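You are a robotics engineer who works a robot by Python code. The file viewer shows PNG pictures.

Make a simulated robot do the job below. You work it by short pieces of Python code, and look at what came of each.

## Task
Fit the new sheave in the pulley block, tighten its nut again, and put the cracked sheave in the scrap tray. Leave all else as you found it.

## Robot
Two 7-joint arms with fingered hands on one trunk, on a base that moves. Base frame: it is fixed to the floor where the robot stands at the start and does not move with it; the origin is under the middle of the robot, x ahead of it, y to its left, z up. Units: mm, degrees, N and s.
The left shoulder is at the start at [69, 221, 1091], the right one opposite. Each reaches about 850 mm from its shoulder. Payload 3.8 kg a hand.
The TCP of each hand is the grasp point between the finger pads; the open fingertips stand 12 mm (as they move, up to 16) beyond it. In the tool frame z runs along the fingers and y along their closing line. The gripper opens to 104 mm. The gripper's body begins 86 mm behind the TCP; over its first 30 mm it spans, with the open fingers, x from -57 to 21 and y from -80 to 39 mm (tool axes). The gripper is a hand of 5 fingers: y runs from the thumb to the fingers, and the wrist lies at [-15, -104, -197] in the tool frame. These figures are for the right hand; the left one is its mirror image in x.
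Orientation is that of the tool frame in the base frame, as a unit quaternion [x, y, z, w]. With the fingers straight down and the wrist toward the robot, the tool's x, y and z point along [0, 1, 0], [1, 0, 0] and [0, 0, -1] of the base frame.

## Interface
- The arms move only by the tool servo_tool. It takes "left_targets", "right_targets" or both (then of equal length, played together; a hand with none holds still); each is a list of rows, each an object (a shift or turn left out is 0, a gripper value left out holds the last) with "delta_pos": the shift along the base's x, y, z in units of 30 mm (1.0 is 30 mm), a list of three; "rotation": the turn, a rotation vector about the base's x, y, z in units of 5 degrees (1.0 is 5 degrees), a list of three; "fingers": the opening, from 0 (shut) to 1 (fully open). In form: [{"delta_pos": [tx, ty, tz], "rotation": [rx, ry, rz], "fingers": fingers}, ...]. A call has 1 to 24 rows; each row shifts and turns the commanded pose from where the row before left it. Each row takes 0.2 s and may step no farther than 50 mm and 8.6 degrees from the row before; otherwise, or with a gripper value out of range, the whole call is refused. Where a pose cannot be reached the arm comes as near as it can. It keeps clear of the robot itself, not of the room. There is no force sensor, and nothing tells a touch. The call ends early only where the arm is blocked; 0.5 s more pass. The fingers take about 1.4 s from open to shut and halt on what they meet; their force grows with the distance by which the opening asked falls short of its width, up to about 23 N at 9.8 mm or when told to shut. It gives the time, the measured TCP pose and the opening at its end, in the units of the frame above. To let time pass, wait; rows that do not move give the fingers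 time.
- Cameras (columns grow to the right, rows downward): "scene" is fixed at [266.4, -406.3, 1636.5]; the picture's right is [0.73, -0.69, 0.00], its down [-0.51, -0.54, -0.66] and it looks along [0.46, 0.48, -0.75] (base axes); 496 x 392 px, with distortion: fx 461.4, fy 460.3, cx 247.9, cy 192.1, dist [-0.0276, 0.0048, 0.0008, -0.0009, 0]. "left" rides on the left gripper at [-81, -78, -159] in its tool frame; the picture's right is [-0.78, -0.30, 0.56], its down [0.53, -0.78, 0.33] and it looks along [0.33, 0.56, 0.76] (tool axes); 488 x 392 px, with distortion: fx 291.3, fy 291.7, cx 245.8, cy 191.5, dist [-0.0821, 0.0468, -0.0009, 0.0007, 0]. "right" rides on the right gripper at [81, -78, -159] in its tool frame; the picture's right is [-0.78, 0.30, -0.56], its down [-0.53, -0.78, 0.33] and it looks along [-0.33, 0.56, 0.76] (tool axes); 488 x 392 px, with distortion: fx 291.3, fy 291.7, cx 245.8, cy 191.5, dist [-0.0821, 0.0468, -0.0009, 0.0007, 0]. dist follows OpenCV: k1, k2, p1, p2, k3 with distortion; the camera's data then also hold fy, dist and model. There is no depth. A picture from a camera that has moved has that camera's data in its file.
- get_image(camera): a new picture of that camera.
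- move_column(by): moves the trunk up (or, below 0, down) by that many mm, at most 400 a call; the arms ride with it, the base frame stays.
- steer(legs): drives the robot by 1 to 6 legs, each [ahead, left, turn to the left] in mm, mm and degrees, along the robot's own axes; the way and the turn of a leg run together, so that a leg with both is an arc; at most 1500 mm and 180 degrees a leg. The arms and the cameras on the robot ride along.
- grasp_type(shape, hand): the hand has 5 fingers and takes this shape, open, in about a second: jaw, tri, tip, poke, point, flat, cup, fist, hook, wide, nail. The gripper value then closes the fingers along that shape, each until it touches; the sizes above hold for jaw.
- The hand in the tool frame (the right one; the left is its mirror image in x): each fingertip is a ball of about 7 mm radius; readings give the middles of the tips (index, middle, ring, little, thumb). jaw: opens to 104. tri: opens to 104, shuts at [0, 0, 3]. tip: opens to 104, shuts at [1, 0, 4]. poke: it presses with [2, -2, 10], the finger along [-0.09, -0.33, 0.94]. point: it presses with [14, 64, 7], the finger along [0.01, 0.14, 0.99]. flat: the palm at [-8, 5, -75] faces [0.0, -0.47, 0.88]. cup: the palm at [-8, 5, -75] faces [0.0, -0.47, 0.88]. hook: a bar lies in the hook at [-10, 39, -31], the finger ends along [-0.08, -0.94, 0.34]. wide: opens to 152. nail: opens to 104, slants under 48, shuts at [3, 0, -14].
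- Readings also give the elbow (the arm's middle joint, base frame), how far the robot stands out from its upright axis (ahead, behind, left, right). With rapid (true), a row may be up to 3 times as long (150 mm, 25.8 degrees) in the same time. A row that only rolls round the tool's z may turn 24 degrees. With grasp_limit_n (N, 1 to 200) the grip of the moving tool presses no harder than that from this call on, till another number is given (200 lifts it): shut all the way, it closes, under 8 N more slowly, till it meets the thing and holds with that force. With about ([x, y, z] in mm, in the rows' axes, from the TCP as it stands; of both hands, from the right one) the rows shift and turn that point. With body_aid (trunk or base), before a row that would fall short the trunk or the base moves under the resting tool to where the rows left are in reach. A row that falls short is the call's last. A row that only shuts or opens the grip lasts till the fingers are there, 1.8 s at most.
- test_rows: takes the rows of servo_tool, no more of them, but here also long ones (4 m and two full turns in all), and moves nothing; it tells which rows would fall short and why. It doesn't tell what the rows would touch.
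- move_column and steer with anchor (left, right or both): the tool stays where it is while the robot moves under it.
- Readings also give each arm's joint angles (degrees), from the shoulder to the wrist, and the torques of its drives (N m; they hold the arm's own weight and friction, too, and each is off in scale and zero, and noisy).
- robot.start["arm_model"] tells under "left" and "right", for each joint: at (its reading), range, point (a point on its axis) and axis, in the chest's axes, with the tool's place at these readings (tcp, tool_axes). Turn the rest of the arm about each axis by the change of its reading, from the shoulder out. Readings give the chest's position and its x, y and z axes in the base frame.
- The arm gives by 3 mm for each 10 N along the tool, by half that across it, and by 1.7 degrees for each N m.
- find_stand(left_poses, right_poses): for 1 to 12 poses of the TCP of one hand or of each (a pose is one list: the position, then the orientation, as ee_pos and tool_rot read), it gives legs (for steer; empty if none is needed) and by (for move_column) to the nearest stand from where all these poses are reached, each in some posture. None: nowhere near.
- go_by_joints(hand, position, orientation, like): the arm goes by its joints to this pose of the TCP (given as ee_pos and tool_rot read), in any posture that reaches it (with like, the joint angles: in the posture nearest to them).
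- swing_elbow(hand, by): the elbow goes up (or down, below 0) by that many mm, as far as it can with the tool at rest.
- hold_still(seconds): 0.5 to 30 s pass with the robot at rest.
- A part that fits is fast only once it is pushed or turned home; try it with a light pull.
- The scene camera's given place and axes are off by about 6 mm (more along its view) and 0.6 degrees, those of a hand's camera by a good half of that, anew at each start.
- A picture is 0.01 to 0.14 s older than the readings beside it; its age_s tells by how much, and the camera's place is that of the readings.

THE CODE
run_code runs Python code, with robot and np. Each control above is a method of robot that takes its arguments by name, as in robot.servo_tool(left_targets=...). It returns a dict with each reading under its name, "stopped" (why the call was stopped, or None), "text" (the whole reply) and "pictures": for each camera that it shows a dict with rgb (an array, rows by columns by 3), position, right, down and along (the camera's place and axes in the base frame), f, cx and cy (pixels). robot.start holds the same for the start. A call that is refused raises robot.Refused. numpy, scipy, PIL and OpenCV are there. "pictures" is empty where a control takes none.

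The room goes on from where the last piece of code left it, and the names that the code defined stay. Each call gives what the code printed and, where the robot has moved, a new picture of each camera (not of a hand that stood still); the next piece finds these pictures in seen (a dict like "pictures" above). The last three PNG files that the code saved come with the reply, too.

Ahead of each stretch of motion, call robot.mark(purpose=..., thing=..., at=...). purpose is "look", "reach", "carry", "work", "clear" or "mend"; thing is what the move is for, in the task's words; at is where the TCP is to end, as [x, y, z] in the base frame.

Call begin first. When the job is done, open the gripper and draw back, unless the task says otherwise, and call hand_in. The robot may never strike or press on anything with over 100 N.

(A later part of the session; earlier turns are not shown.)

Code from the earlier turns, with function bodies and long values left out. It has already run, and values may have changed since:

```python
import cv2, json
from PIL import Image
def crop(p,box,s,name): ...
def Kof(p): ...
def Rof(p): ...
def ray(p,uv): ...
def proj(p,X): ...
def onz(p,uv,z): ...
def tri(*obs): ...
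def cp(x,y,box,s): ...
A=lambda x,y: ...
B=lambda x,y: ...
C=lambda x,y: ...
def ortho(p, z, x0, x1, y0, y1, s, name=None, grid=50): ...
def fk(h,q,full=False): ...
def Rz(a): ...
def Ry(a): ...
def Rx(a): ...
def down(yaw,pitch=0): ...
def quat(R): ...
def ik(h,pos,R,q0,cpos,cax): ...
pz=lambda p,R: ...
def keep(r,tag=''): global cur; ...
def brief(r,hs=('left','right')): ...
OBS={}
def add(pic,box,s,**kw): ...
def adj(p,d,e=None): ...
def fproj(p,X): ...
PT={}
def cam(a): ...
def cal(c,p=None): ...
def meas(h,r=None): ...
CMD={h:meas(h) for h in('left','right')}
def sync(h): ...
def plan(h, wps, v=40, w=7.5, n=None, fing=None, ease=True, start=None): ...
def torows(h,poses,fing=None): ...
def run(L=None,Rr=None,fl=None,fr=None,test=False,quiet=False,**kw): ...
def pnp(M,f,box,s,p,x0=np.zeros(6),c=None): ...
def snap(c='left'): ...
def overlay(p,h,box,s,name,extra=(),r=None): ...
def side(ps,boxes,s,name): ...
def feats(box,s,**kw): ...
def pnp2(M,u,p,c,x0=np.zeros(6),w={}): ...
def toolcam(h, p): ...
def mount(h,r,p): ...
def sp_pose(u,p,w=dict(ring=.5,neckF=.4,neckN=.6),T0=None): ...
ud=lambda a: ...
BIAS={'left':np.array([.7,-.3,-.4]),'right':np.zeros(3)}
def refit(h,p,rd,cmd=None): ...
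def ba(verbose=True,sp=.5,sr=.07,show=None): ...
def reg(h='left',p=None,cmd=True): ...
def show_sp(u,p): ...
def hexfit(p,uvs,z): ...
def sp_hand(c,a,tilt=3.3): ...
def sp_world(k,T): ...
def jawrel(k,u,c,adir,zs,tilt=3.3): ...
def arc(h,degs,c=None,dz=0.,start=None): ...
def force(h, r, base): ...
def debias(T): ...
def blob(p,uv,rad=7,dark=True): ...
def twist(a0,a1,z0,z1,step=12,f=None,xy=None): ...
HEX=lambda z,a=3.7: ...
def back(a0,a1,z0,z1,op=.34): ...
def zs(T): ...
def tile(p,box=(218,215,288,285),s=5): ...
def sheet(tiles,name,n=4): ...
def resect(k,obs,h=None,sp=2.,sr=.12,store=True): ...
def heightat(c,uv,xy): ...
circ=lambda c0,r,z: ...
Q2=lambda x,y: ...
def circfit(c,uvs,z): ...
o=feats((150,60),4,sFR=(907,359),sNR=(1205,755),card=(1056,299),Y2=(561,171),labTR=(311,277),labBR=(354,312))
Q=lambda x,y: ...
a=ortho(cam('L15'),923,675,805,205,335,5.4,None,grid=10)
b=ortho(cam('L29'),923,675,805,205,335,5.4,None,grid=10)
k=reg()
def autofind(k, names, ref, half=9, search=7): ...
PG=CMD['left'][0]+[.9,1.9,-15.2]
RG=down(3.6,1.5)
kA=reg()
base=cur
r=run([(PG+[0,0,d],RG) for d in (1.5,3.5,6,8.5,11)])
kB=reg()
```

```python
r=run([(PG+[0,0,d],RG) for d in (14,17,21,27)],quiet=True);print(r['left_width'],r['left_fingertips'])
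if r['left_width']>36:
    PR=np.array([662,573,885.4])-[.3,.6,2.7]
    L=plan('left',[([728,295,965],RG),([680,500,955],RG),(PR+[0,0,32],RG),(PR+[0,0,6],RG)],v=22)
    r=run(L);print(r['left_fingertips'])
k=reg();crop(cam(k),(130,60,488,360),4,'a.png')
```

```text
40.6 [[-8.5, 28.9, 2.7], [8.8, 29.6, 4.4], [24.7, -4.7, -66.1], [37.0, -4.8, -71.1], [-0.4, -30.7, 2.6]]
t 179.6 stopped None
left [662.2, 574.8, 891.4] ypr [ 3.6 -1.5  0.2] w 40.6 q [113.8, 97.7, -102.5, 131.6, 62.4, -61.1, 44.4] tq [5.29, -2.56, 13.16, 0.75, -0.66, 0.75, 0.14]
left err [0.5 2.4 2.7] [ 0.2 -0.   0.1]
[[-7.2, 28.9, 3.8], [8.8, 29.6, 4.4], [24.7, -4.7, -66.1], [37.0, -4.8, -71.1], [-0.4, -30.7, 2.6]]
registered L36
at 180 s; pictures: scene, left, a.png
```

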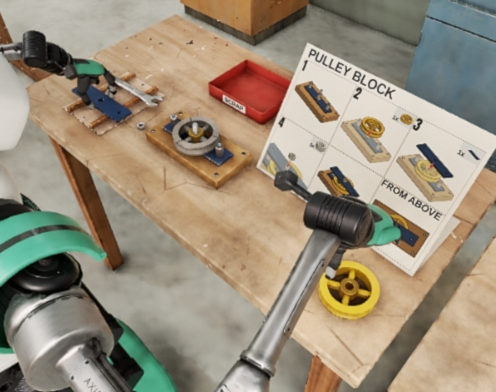

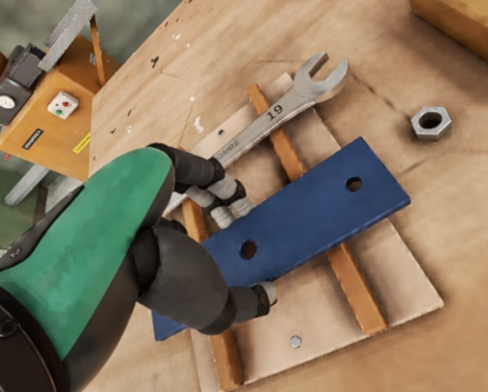

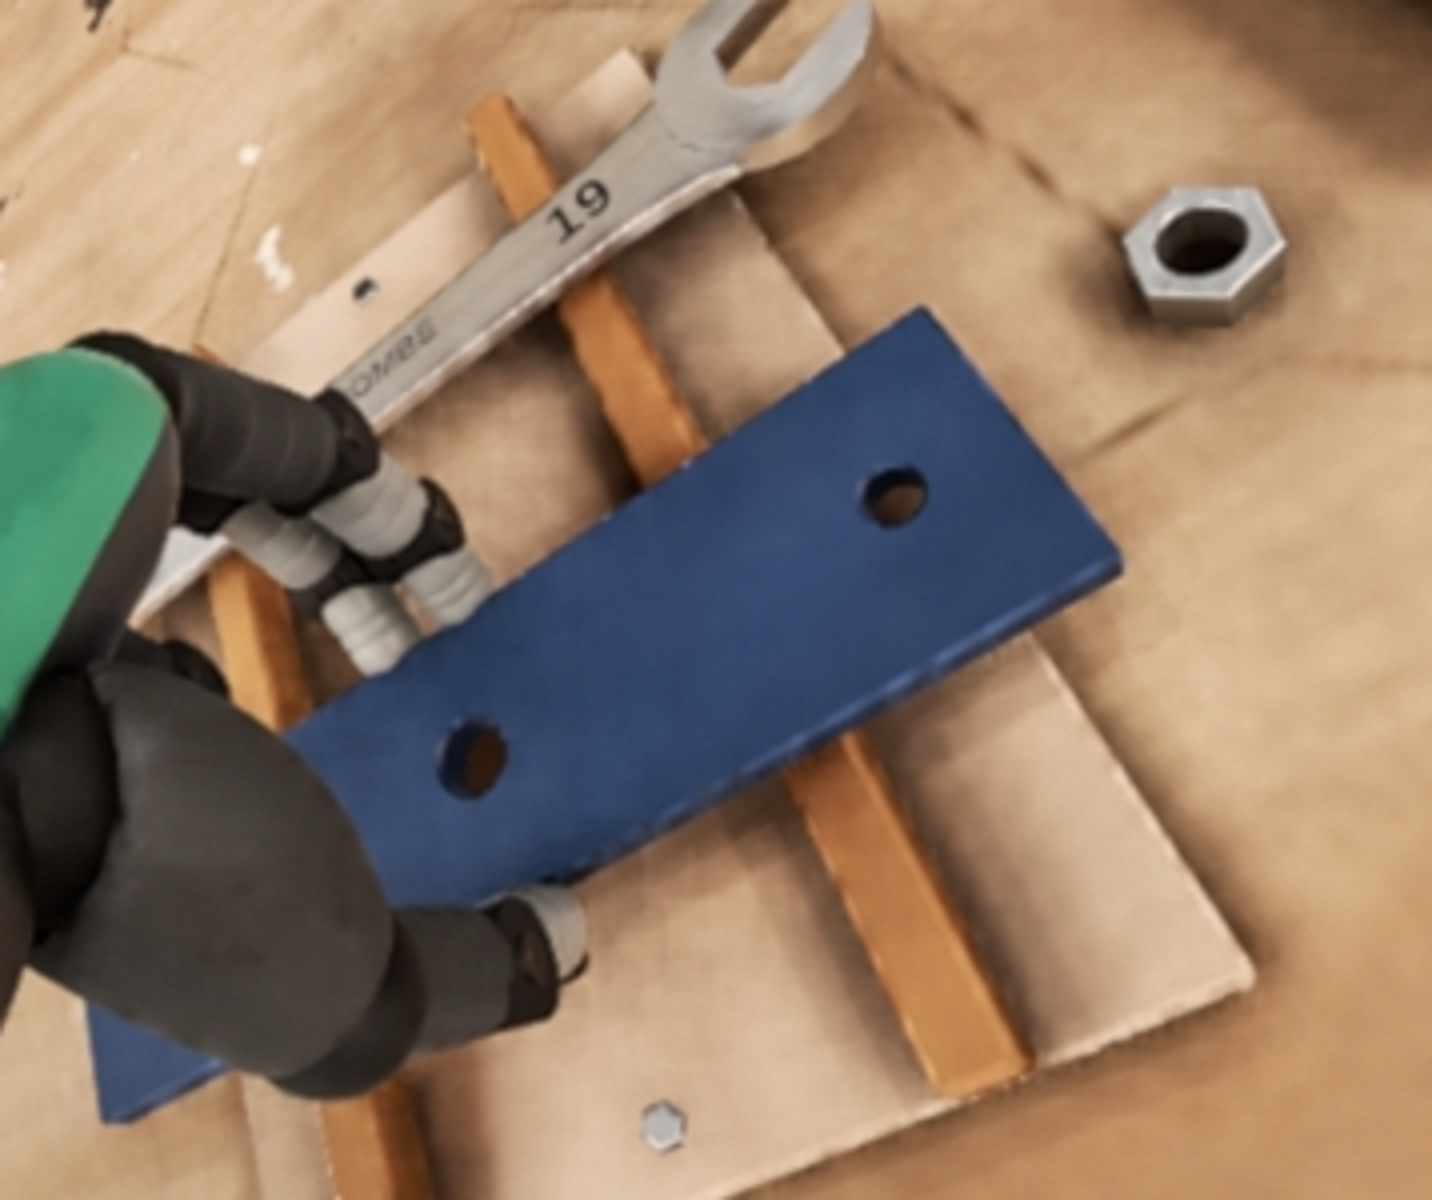

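```python
r=run([(PR+[0,0,2.5],RG),(PR+[0,0,-.6],RG)],quiet=True);print(r['left_ee_pos'],r['left_joint torques'])
r=run([(PR+[0,0,-.6],RG,0.57)]);PLATE_CMD=CMD['left'];kP=reg();crop(cam(kP),(130,60,488,360),4,'a.png')
crop(seen['scene'],(140,95,250,190),10,'b.png')
print({n:PT[n] for n in('trNL','trNR','trFL','trFR')})
for tp,yaw,pit in (([978,335,880],0,0),([978,345,880],-10,0),([978,345,880],-5,5),([985,335,875],-45,0)):
    L=[(np.array([700,450,980.]),down(-10)),(np.array([740,268,975.]),down(-41)),(np.array(tp)+[0,0,85],down(yaw,pit)),(np.array(tp,float),down(yaw,pit))]
    print(tp,yaw,pit,robot.test_rows(left_targets=torows('left',L))['text'][:420])
```

```text
[662.3, 574.1, 888.8] [3.91, -2.18, 10.21, 0.23, -0.37, 0.33, 0.01]
t 181.8 stopped None
left [662.8, 574.1, 885.0] ypr [ 3.8 -1.5  0.2] w 60.1 q [112.9, 97.4, -103.0, 131.4, 61.3, -60.1, 45.1] tq [4.01, -1.78, 10.21, 0.92, -0.4, 0.33, -0.01]
left err [1.1 1.7 2.9] [ 0.2 -0.   0.2]
registered L37
{'trNL': array([907. , 420.6, 898.6]), 'trNR': array([920.9, 227.4, 898. ]), 'trFL': array([1059.7,  430.9,  897.7]), 'trFR': array([1068.7,  237.2,  900.5])}
[978, 335, 880] 0 0 every row is in reach
left fingertips at the last pose, as now bent (base frame): [[1014.0, 326.0, 879.0], [1015.0, 344.0, 879.0], [971.0, 360.0, 940.0], [971.0, 372.0, 946.0], [940.0, 335.0, 880.0]]
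[978, 345, 880] -10 0 every row is in reach
left fingertips at the last pose, as now bent (base frame): [[1012.0, 330.0, 879.0], [1016.0, 348.0, 879.0], [976.0, 371.0, 940.0], [978.0, 383.0, 946.0], [941.0, 352.0, 880.0]]
[978, 345, 880] -5 5 every row is in reach
left fingertips at the last pose, as now bent (base frame): [[1014.0, 333.0, 883.0], [1016.0, 351.0, 883.0], [968.0, 371.0, 940.0], [969.0, 383.0, 946.0], [941.0, 348.0, 877.0]]
[985, 335, 875] -45 0 left hand would fall short: row 3, 4 (row 3: the arm is stretched; short by 33.0 mm and 1.0 degrees; the last pose is in reach with the trunk moved by -100.0 mm; with body_aid the robot looks for a place from which the rows are in reach)
left fingertips at the last pose, as now bent (base frame): [[1005.0, 303.0, 874.0], [1018.0, 315.0, 874.0], [998.0, 358.0, 935.0], [1006.0, 366.0, 941.0], [958.0, 362.0, 875.0]]
at 182 s; pictures: scene, left, a.png, b.png
```

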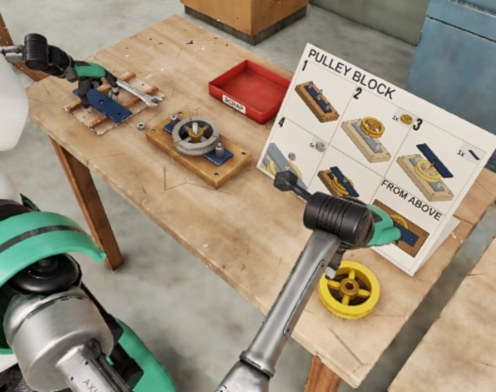

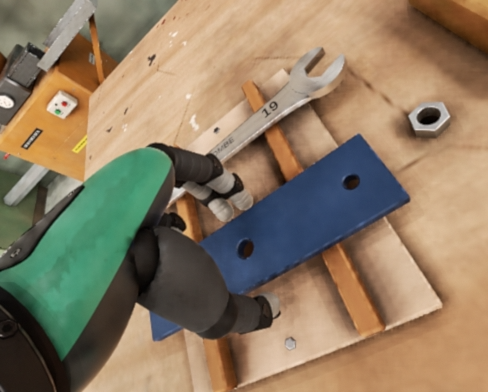

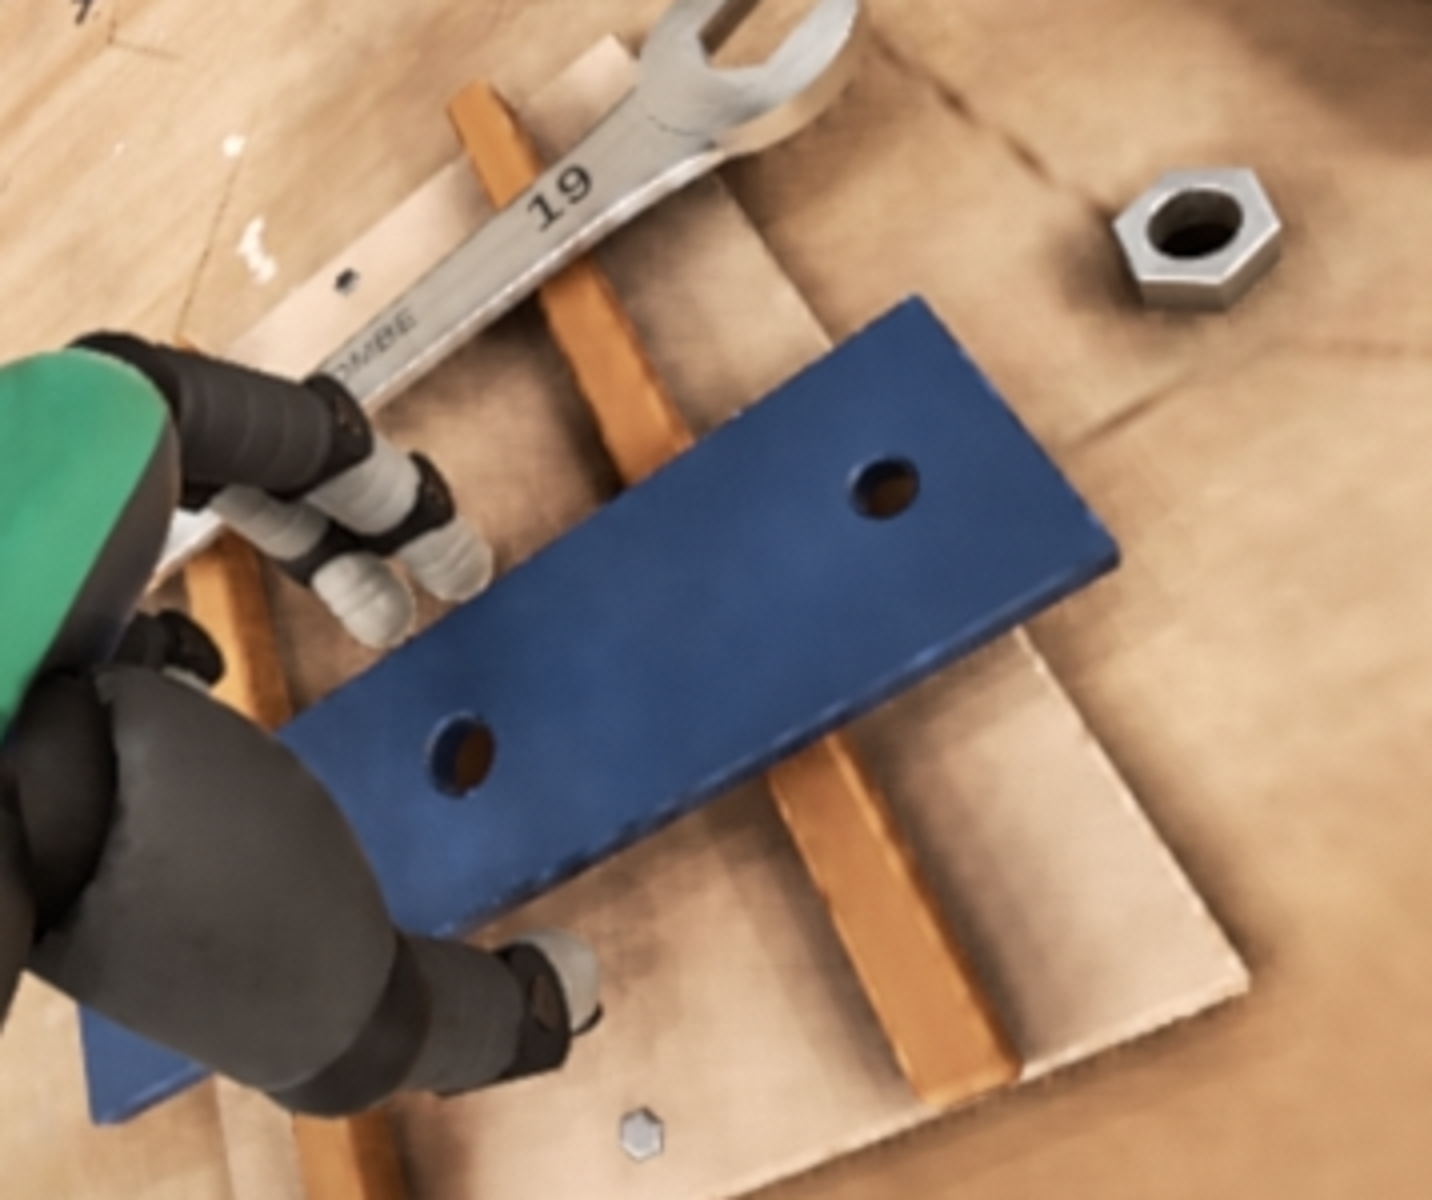

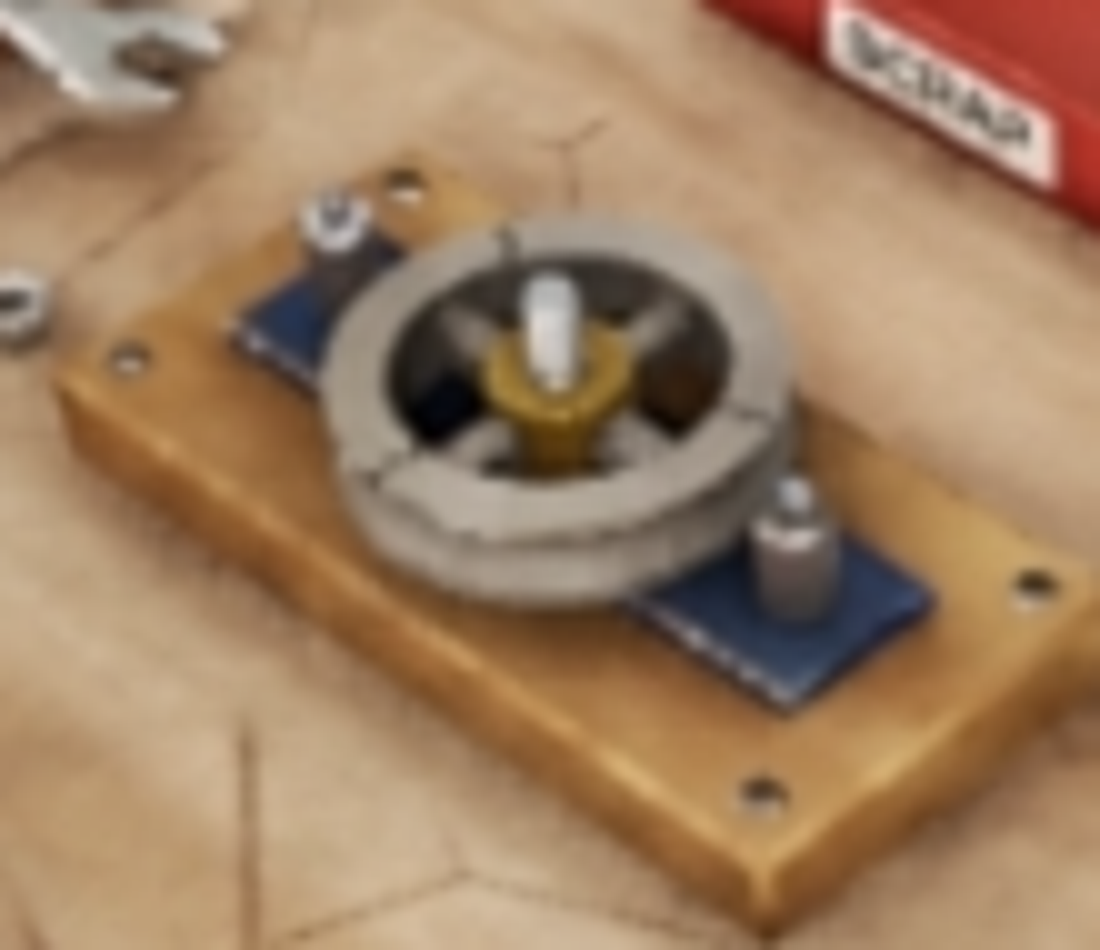

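```python
robot.mark(purpose='clear',thing='top plate',at=[680,500,965])
r=run(plan('left',[(PR+[0,0,35],RG),([680,500,965],down(-5))],v=35),quiet=True)
r=keep(robot.grasp_type(shape='tip',hand='left'));print(r['left_fingertips'])
BIAS['left']=np.array([.4,1.,2.5])
SG=np.array([739.4,268.7,923.3])-BIAS['left'];RS=down(-41.4)
robot.mark(purpose='reach',thing='cracked sheave',at=SG.tolist())
r=run(plan('left',[([730,310,982],down(-33)),(SG+[0,0,24],RS)],v=38),fl=0.42);print(r['left_fingertips'])
k=reg();overlay(cam(k),'left',(150,140,400,360),5,'a.png',extra=[circ([739.4,268.7],17,924),circ([739.4,268.7],40.3,923),circ([739.4,268.7],5,945.6)]);
```

```text
[[-0.5, 58.1, 2.1], [9.5, -3.7, -42.8], [25.2, -7.2, -55.1], [36.6, -7.5, -61.6], [-0.4, -59.1, 1.3]]
t 186.5 stopped None
left [738.8, 267.6, 948.7] ypr [-41.3  -0.4   0.4] w 43.6 q [113.3, 44.1, -94.0, 108.3, 82.5, -57.2, 27.2] tq [8.98, -0.72, 10.99, -0.15, -0.41, 0.55, 0.11]
left err [-0.2 -0.1  3.9] [ 0.  -0.6  0.1]
[[-0.2, 28.8, 4.4], [9.4, -3.9, -46.2], [24.9, -6.5, -56.2], [36.6, -7.5, -61.6], [-0.4, -30.0, 3.0]]
registered L38
at 187 s; pictures: scene, left, a.png
```

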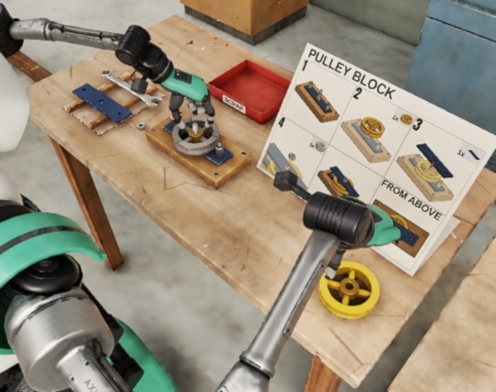

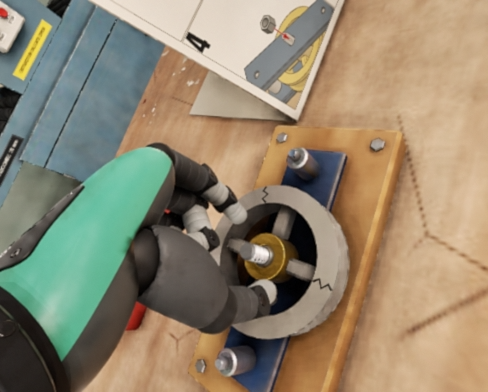

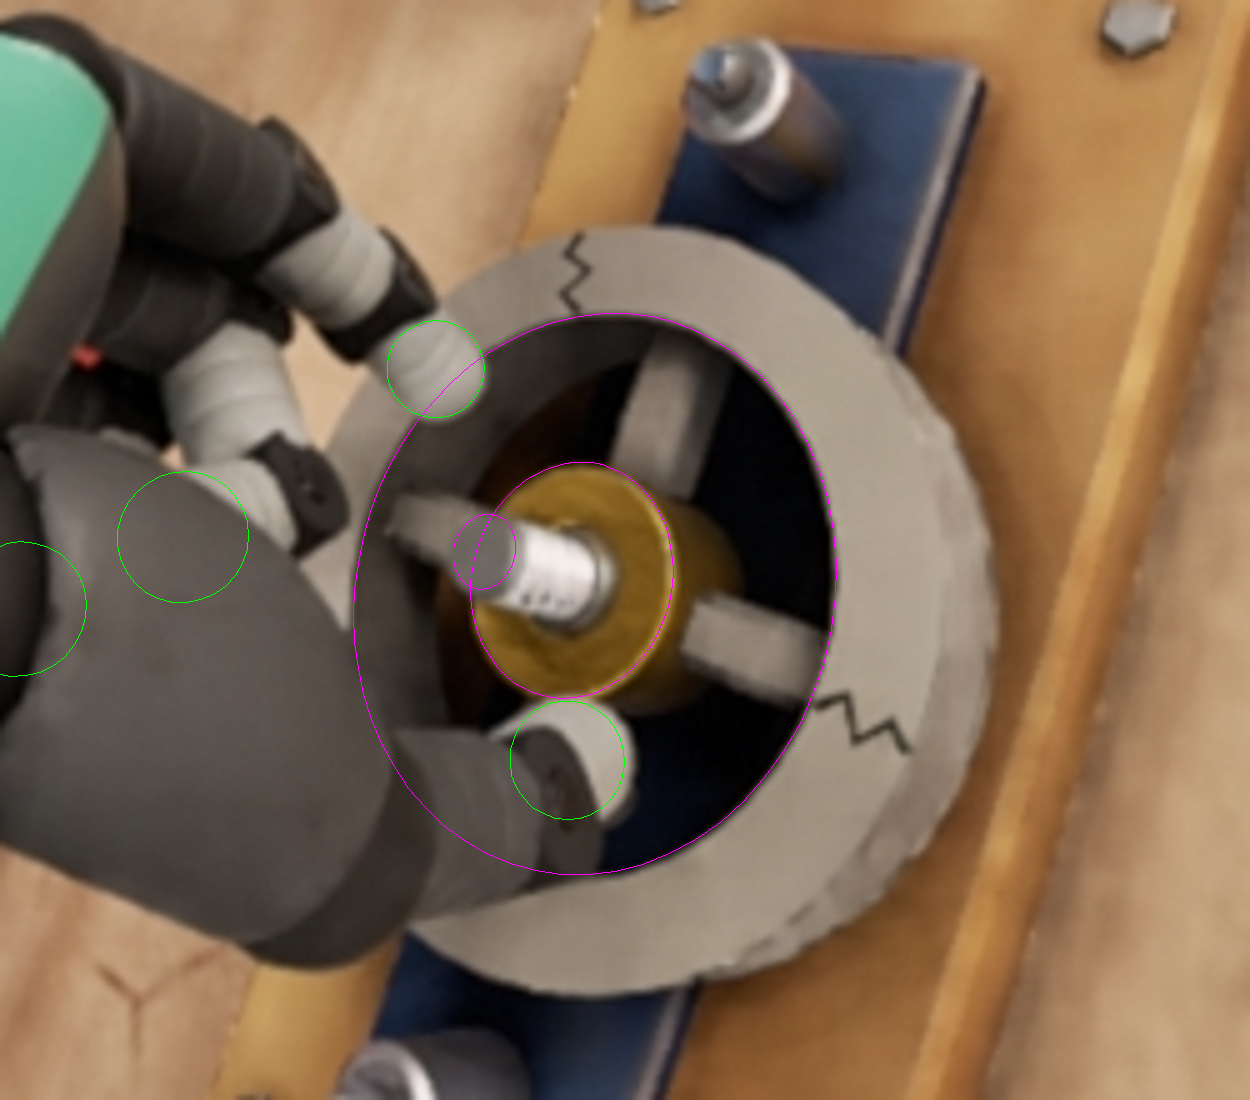

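```python
o=autofind(k,['sFR','sNR','sFL','Y3','Y4','Y1','card'],'L29',half=7);o={n:v for n,v in o.items() if n in('sFR','sNR','Y3','card')};o['Y1']=cp(137,1005,(150,140),5)
t=resect(k,o)
SG=CMD['left'][0]+(np.array([739.6,268.5,922.8])-t);print(SG)
r=run(plan('left',[(SG,RS)],n=4),fl=0.385,quiet=True);print(r['left_ee_pos'],r['left_fingertips'])
r=run([CMD['left']]*3,fl=0.0,grasp_limit_n=18);print(r['left_fingertips'])
kA=reg();base=cur
robot.mark(purpose='carry',thing='cracked sheave',at=[980,338,888])
r=run([(SG+[0,0,d],RS) for d in (2,5,9,14,19)]);print(r['left_fingertips'],force('left',r,base))
kB=reg();side([cam(kA),cam(kB)],[(170,150,370,350)]*2,4,'a.png')
```

```text
sFR 0.67; sNR 0.79; sFL 0.47; Y3 1.0; Y1 0.27; card 0.95; L38 tcp [740.  267.5 947.4] minus cmd [ 1.  -0.2  2.6] sd [0.5 0.6 0.6] res [ 0.8 -0.8 -0.3  0.2  0.5  0.  -1.   1.3 -0.2 -0.4]
[738.6 268.7 920.2]
[740.1, 268.9, 923.1] [[0.4, 26.3, 4.7], [9.4, -3.9, -46.2], [24.0, -6.4, -55.0], [36.6, -7.5, -61.6], [-0.8, -28.6, 2.8]]
t 189.5 stopped None
left [739.8, 268.9, 922.6] ypr [-41.3  -0.4   0.4] w 30.3 q [110.8, 44.5, -95.2, 109.1, 79.1, -55.1, 28.4] tq [10.1, -0.39, 12.21, 0.15, -0.47, 0.47, 0.02]
left err [1.2 0.2 2.4] [ 0.  -0.6  0.1]
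[[-1.2, 21.5, 4.0], [8.0, -3.8, -56.3], [24.6, -6.2, -62.8], [36.5, -7.7, -68.5], [-1.1, -21.6, 3.1]]
registered L39
t 191.0 stopped None
left [739.0, 268.6, 940.4] ypr [-41.2  -0.1   0.3] w 27.5 q [112.7, 44.2, -94.8, 108.3, 81.8, -56.3, 27.3] tq [11.33, -0.54, 14.21, -0.53, -0.5, 0.72, 0.0]
left err [ 0.4 -0.1  1.2] [ 0.1 -0.3  0.2]
[[-2.2, 19.5, 3.6], [9.0, -3.7, -58.6], [26.1, -3.8, -64.7], [36.9, -5.1, -70.9], [0.3, -20.9, 2.8]] [-0.3  0.3  3.5]
registered L40
at 191 s; pictures: scene, left, a.png
```

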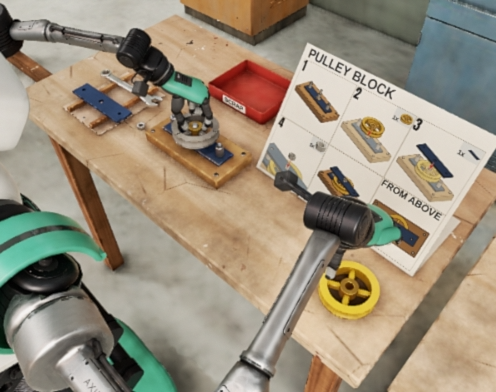

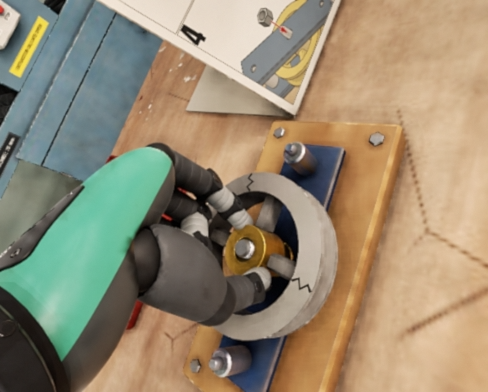

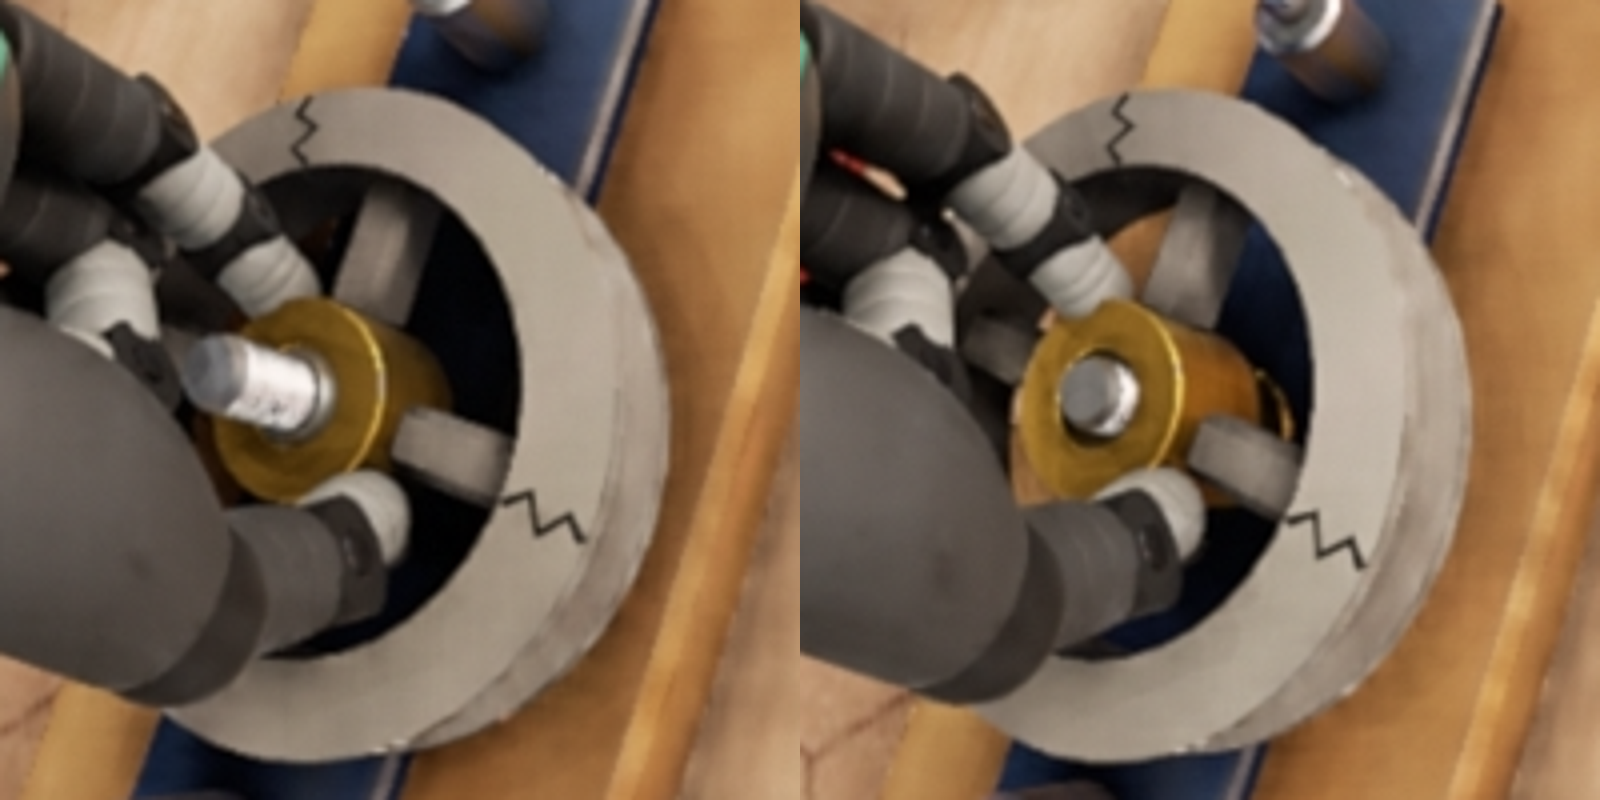

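```python
r=run([(SG+[0,0,d],RS) for d in (25,33,42,51,59)]);print(r['left_fingertips'])
kC=reg();side([cam(kB),cam(kC)],[(170,150,370,350)]*2,4,'a.png')
c=cam('L1');Q=lambda x,y:cp(x,y,(230,0),5)
print(heightat(c,Q(600,168),PT['trFR'][:2]+[-3,3]),heightat(c,Q(128,572),PT['trFL'][:2]+[-3,-3]))
TG=np.array([981,337,888.5])-BIAS['left'];RT=down(-5)
L=plan('left',[([790,280,984],down(-33)),(TG+[-25,-5,75],RT),(TG+[0,0,45],RT),(TG+[0,0,6],RT)],v=26,w=5)
run(L,test=True)
```

```text
t 192.3 stopped None
left [739.8, 268.6, 983.5] ypr [-41.2  -0.2   0.3] w 27.0 q [115.4, 43.6, -91.3, 106.6, 86.3, -60.7, 25.4] tq [10.56, -0.17, 13.83, -0.56, -0.25, 0.79, 0.03]
left err [ 1.2 -0.1  4.3] [ 0.  -0.4  0.2]
[[-2.2, 19.5, 3.6], [9.0, -3.7, -58.6], [26.1, -3.8, -64.7], [36.9, -5.1, -70.9], [-1.4, -20.3, 2.5]]
registered L41
[1066.   241.4  868.8] [1056.4  429.   866.1]
every row is in reach
left fingertips at the last pose, as now bent (base frame): [[1001.0, 331.0, 891.0], [979.0, 345.0, 954.0], [979.0, 362.0, 960.0], [978.0, 373.0, 965.0], [961.0, 337.0, 892.0]]
at 192 s; pictures: scene, left, a.png
```

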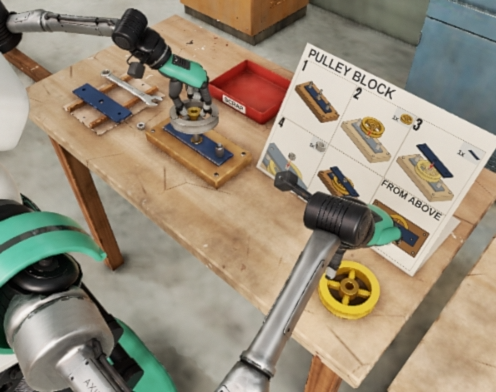

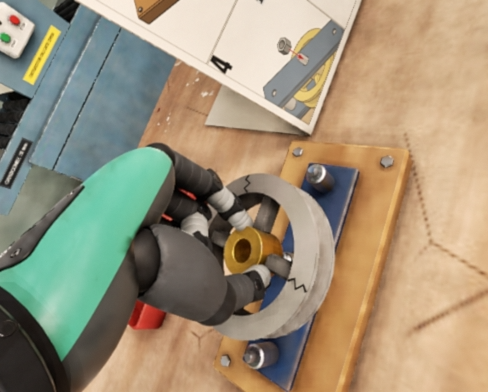

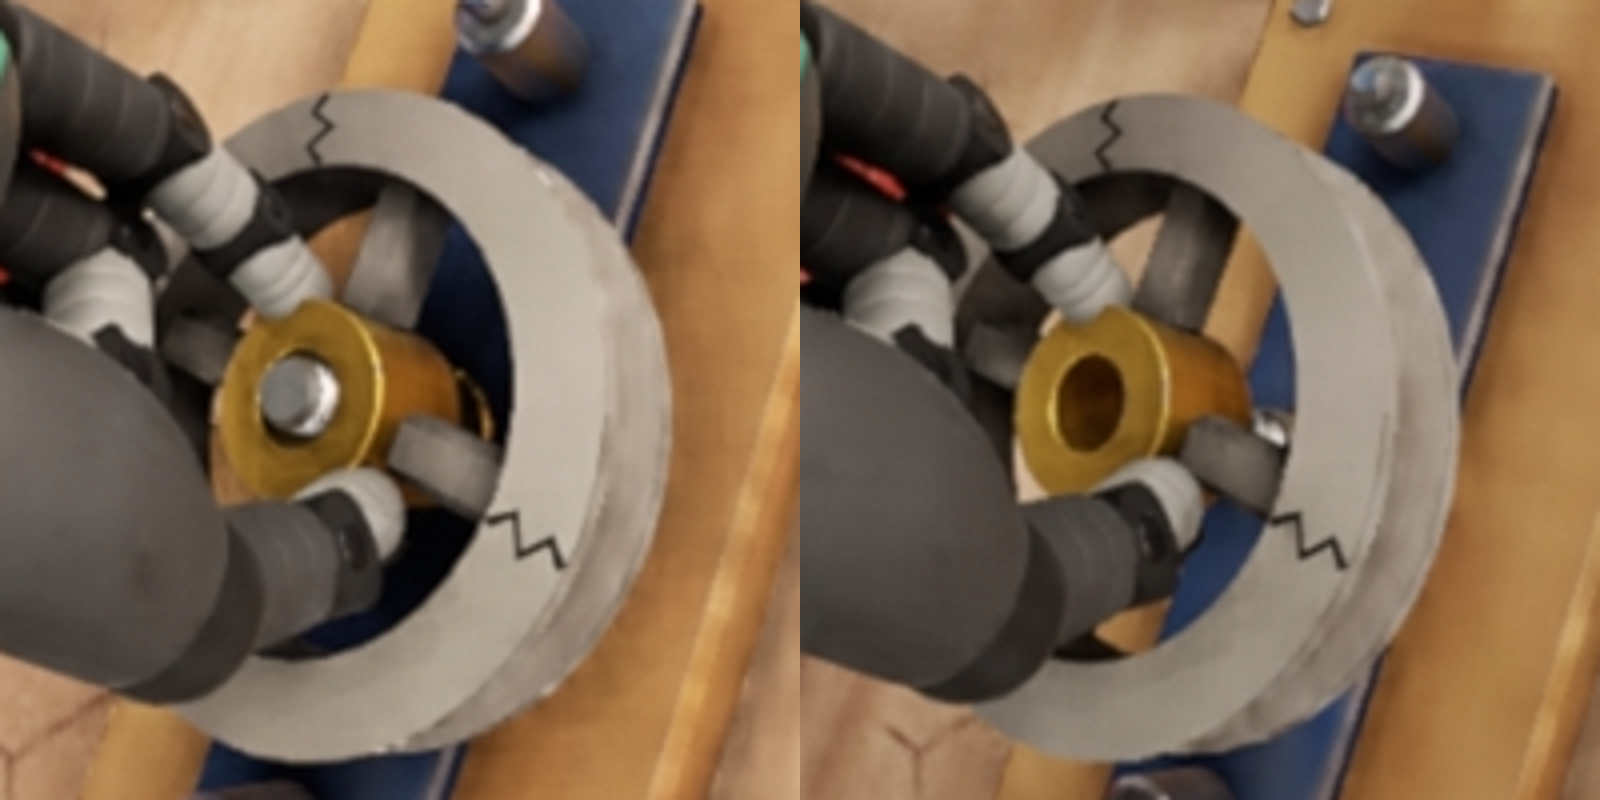

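```python
TG=np.array([982,337,890.5])-BIAS['left']
L=plan('left',[([800,283,980],down(-32)),(TG+[-70,-14,68],down(-14)),(TG+[-8,-2,58],RT),(TG+[0,0,40],RT),(TG+[0,0,9],RT)],v=24,w=4)
r=run(L);print(r['left_fingertips'])
k=reg();crop(cam(k),(100,80,420,380),4,'a.png')
```

```text
t 195.9 stopped None
left [980.8, 338.1, 898.9] ypr [-5.1  0.1  0.2] w 25.4 q [104.2, 7.9, -96.2, 30.8, 83.0, -54.1, 21.9] tq [15.74, 0.19, 6.45, -0.22, -0.17, 0.84, 0.09]
left err [-0.8  2.1  1.9] [ 0.2  0.1 -0.1]
[[-2.0, 18.6, 3.9], [9.0, -3.7, -58.6], [26.1, -3.8, -64.7], [36.9, -5.1, -70.9], [-4.5, -18.3, 1.9]]
registered L42
at 196 s; pictures: scene, left, a.png
```

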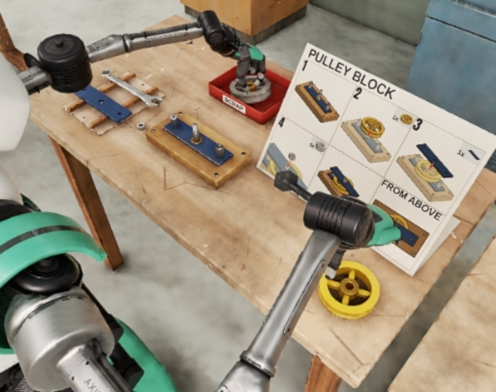

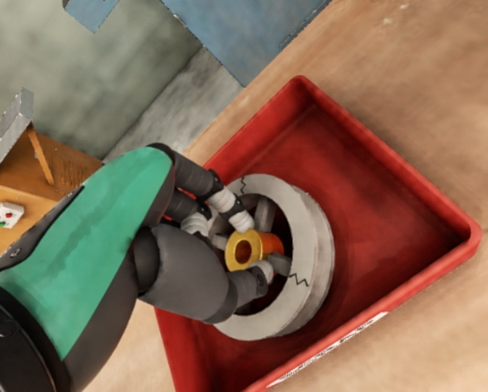

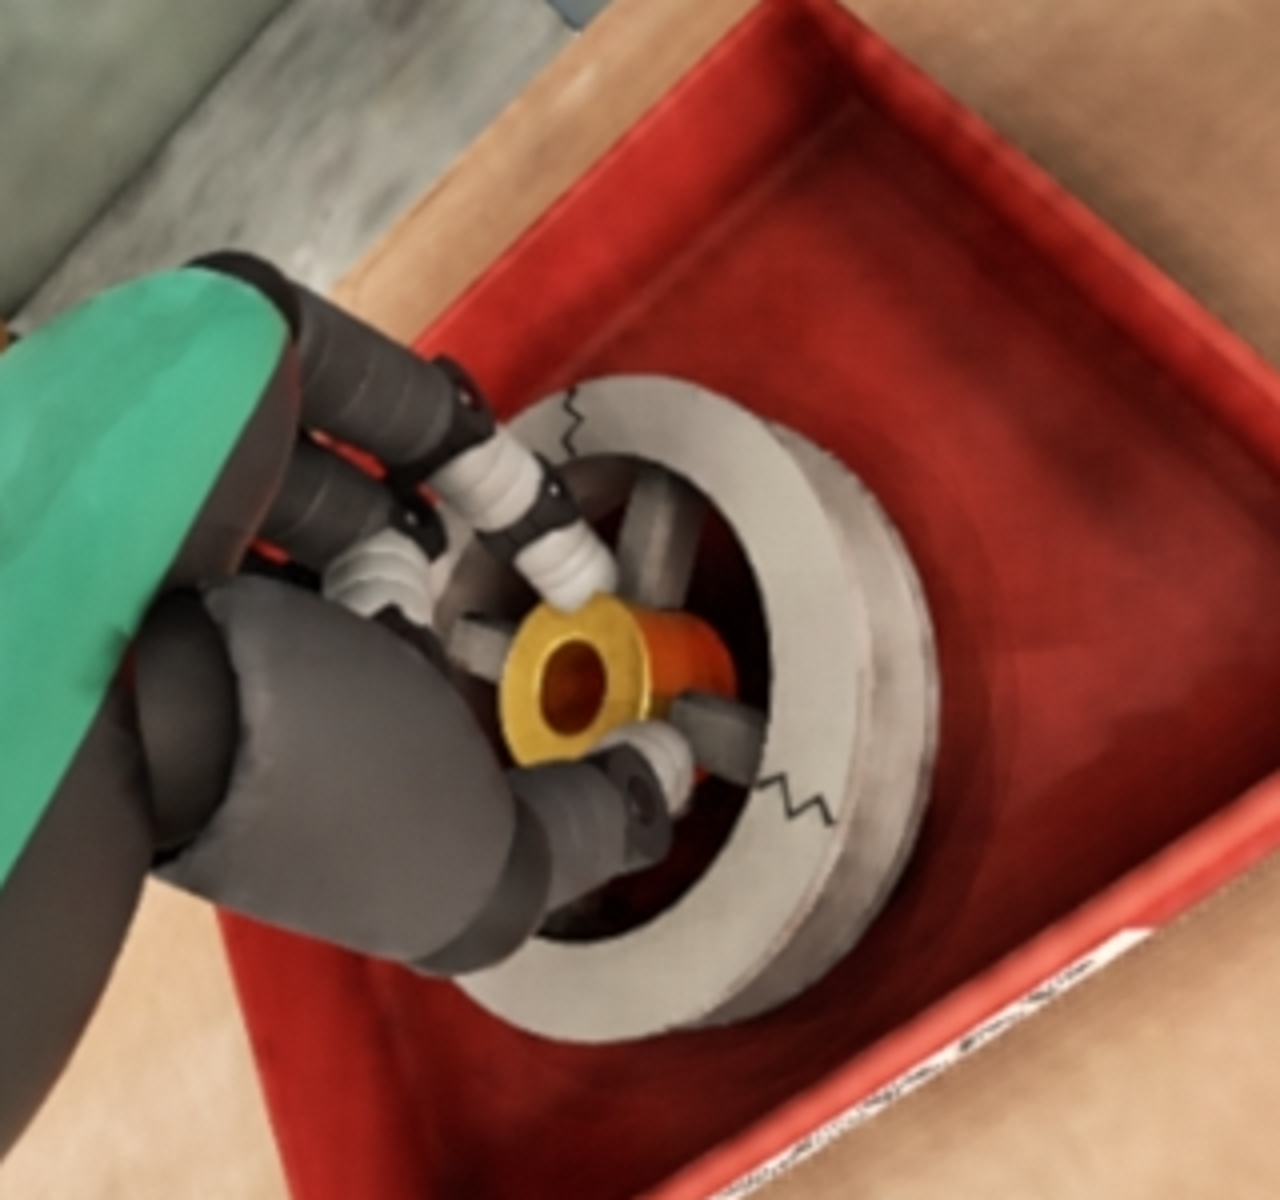

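```python
L=[(TG+[0,0,4],RT,0.),(TG+[0,0,0],RT,0.),(TG+[0,0,0],RT,0.38)]
r=run(L);print(r['left_fingertips'])
k=reg();crop(cam(k),(100,80,420,380),3,'a.png')
robot.mark(purpose='clear',thing='cracked sheave',at=[690,560,975])
L=[(TG+[0,0,d],RT) for d in (4,12,26,45)]
L+=plan('left',[(TG+[-30,20,75],RT),([800,490,990],down(0)),([690,560,965],RG)],v=42,start=L[-1])
r=run(L,fl=0.40)
r=keep(robot.grasp_type(shape='wide',hand='right'));print(r['right_fingertips'],r['right_width'],r['right_ee_pos'])
crop(snap('scene'),(140,50,300,190),7,'b.png')
```

```text
t 197.8 stopped None
left [982.6, 336.1, 891.4] ypr [-5.2  0.   0.2] w 38.8 q [103.5, 8.1, -96.2, 31.2, 82.5, -53.4, 22.3] tq [13.78, -0.61, 5.18, -0.08, -0.17, 0.42, 0.07]
left err [1.  0.1 3.4] [ 0.2 -0.  -0.2]
[[0.0, 26.5, 4.3], [9.0, -3.9, -48.1], [25.1, -7.1, -55.4], [36.0, -8.5, -61.9], [-0.9, -27.2, 2.5]]
registered L43
t 201.4 stopped None
left [690.7, 563.3, 969.3] ypr [ 3.8 -1.7  0.3] w 40.6 q [121.8, 89.3, -97.1, 125.7, 72.1, -71.2, 42.5] tq [4.85, -3.69, 10.54, -0.29, -0.35, 0.29, 0.03]
left err [0.7 3.3 4.3] [ 0.4 -0.2  0.2]
[[5.6, 82.0, -13.2], [-10.3, 81.2, -13.2], [-28.2, 82.1, -15.0], [-44.9, 74.5, -34.9], [-1.0, -84.0, -14.2]] 151.1 [685.6, -216.9, 1001.1]
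at 202 s; pictures: scene, right, left, a.png, b.png
```

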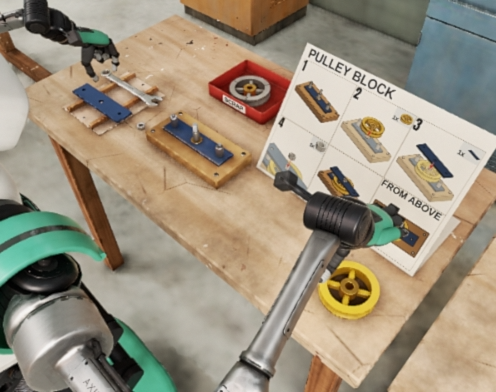

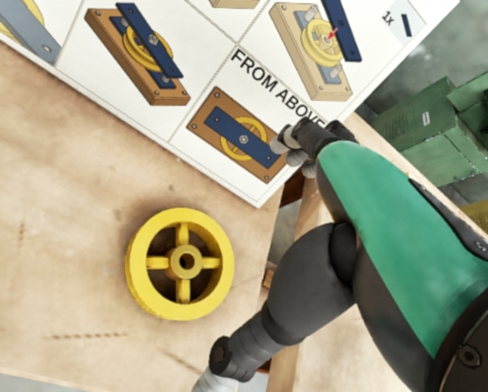

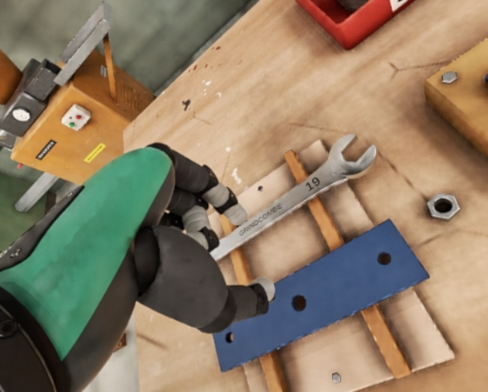

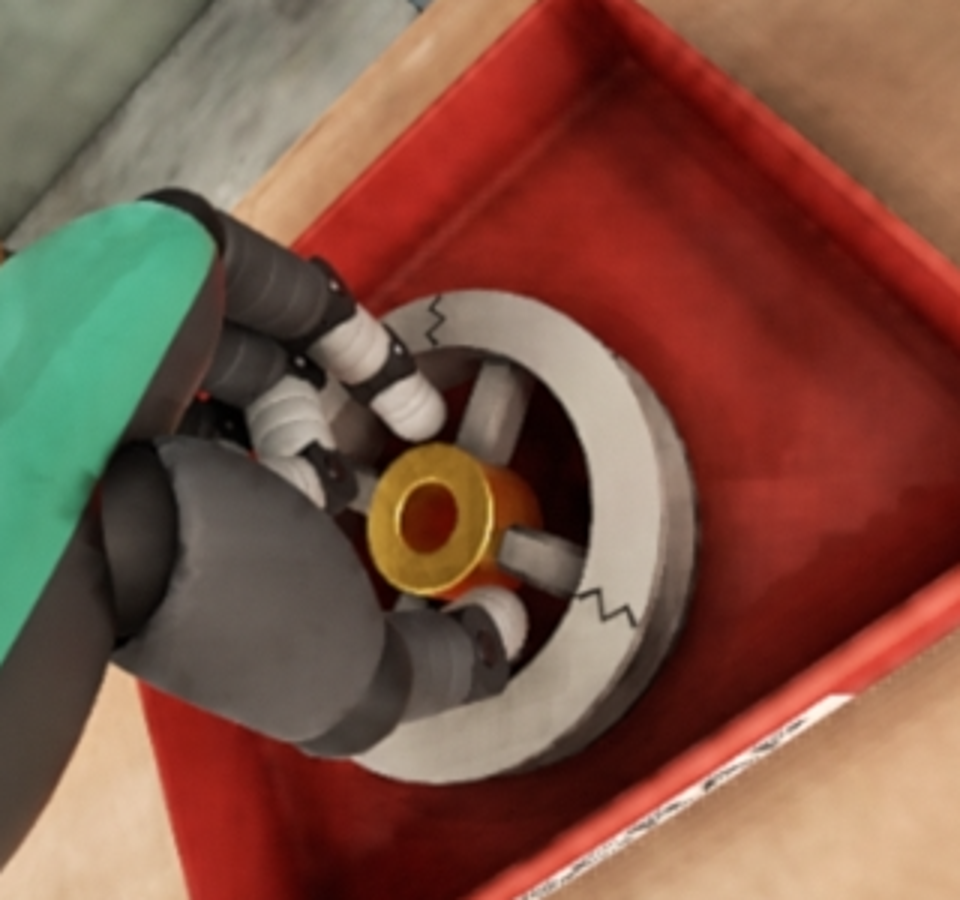

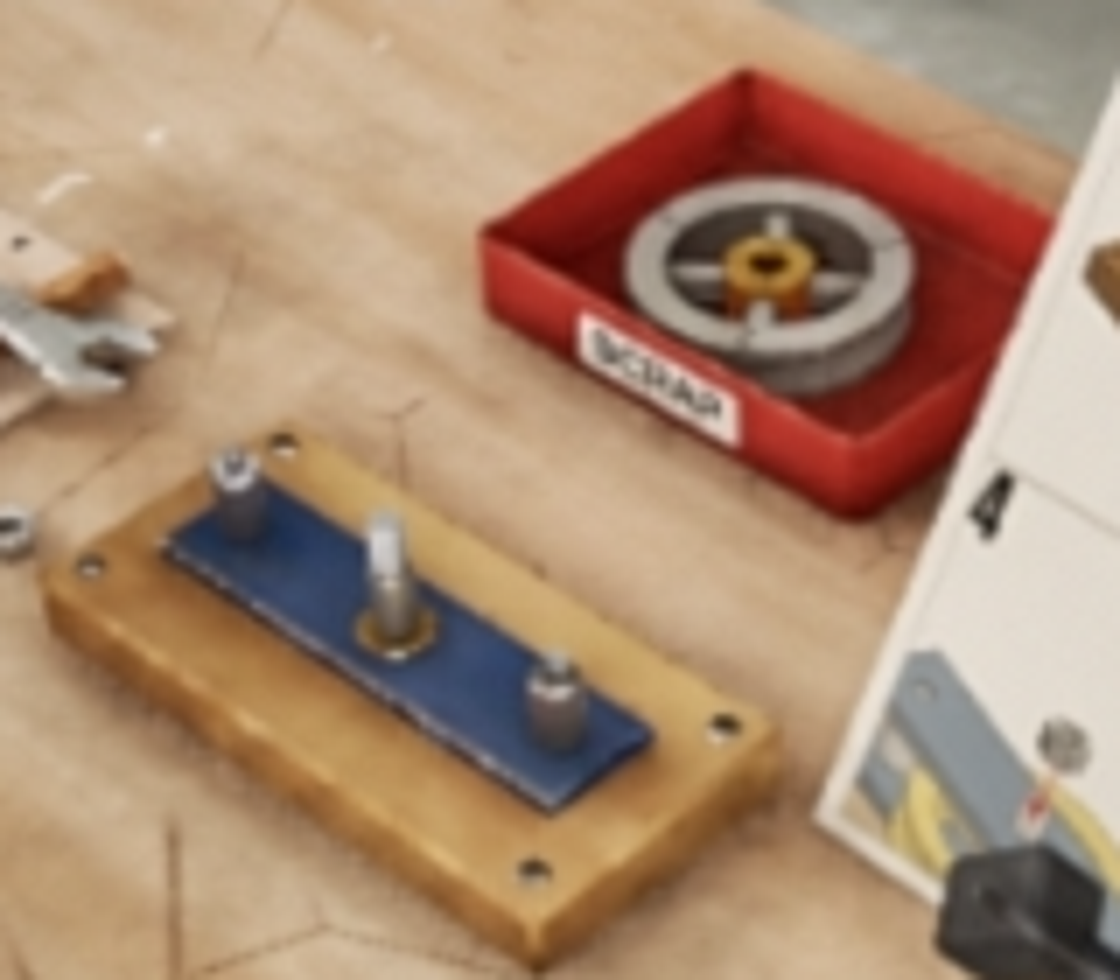

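```python
SN=np.array([695.2,-224.1,872.5])
robot.mark(purpose='reach',thing='new sheave',at=[695,-218,862])
for yaw in(0,15,-15):
    L=[(np.array([695,-218,862.]),down(0)),(np.array([695,-218,930.]),down(0)),(np.array([700,30,960.]),down(yaw/2)),(np.array([739,275,960.]),down(yaw)),(np.array([739,275,898.]),down(yaw))]
    print(yaw,robot.test_rows(right_targets=torows('right',L))['text'][:300])
r=run(None,plan('right',[([696,-216.5,905],down(0))],v=30),fr=0.84);print(r['right_fingertips'])
k=reg('right');overlay(cam(k),'right',(100,120,340,392),4,'a.png',extra=[circ(SN,55,884.5),circ(SN,8.3,885.5),circ(SN,55,860.5)]);
```

```text
0 every row is in reach
right fingertips at the last pose, as now bent (base frame): [[821.0, 281.0, 913.0], [821.0, 264.0, 912.0], [821.0, 247.0, 914.0], [814.0, 230.0, 934.0], [656.0, 273.0, 913.0]]
15 every row is in reach
right fingertips at the last pose, as now bent (base frame): [[816.0, 302.0, 913.0], [821.0, 285.0, 912.0], [825.0, 269.0, 914.0], [823.0, 251.0, 934.0], [659.0, 252.0, 913.0]]
-15 every row is in reach
right fingertips at the last pose, as now bent (base frame): [[819.0, 259.0, 913.0], [815.0, 243.0, 912.0], [811.0, 226.0, 914.0], [800.0, 212.0, 934.0], [658.0, 295.0, 913.0]]
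t 203.8 stopped None
right [695.0, -218.8, 905.8] ypr [-0.1  0.   0. ] w 127.0 q [65.2, 98.6, -54.9, 111.7, -96.9, 51.5, -161.3] tq [8.78, 8.58, 11.7, -0.22, -0.25, -1.18, 0.03]
right err [-1.  -2.3  0.8] [ 0.   0.  -0.1]
[[5.4, 69.4, -4.1], [-11.1, 70.3, -2.4], [-27.7, 70.7, -6.5], [-42.4, 67.7, -27.9], [-0.2, -70.9, -4.3]]
registered R44
at 204 s; pictures: scene, right, a.png
```

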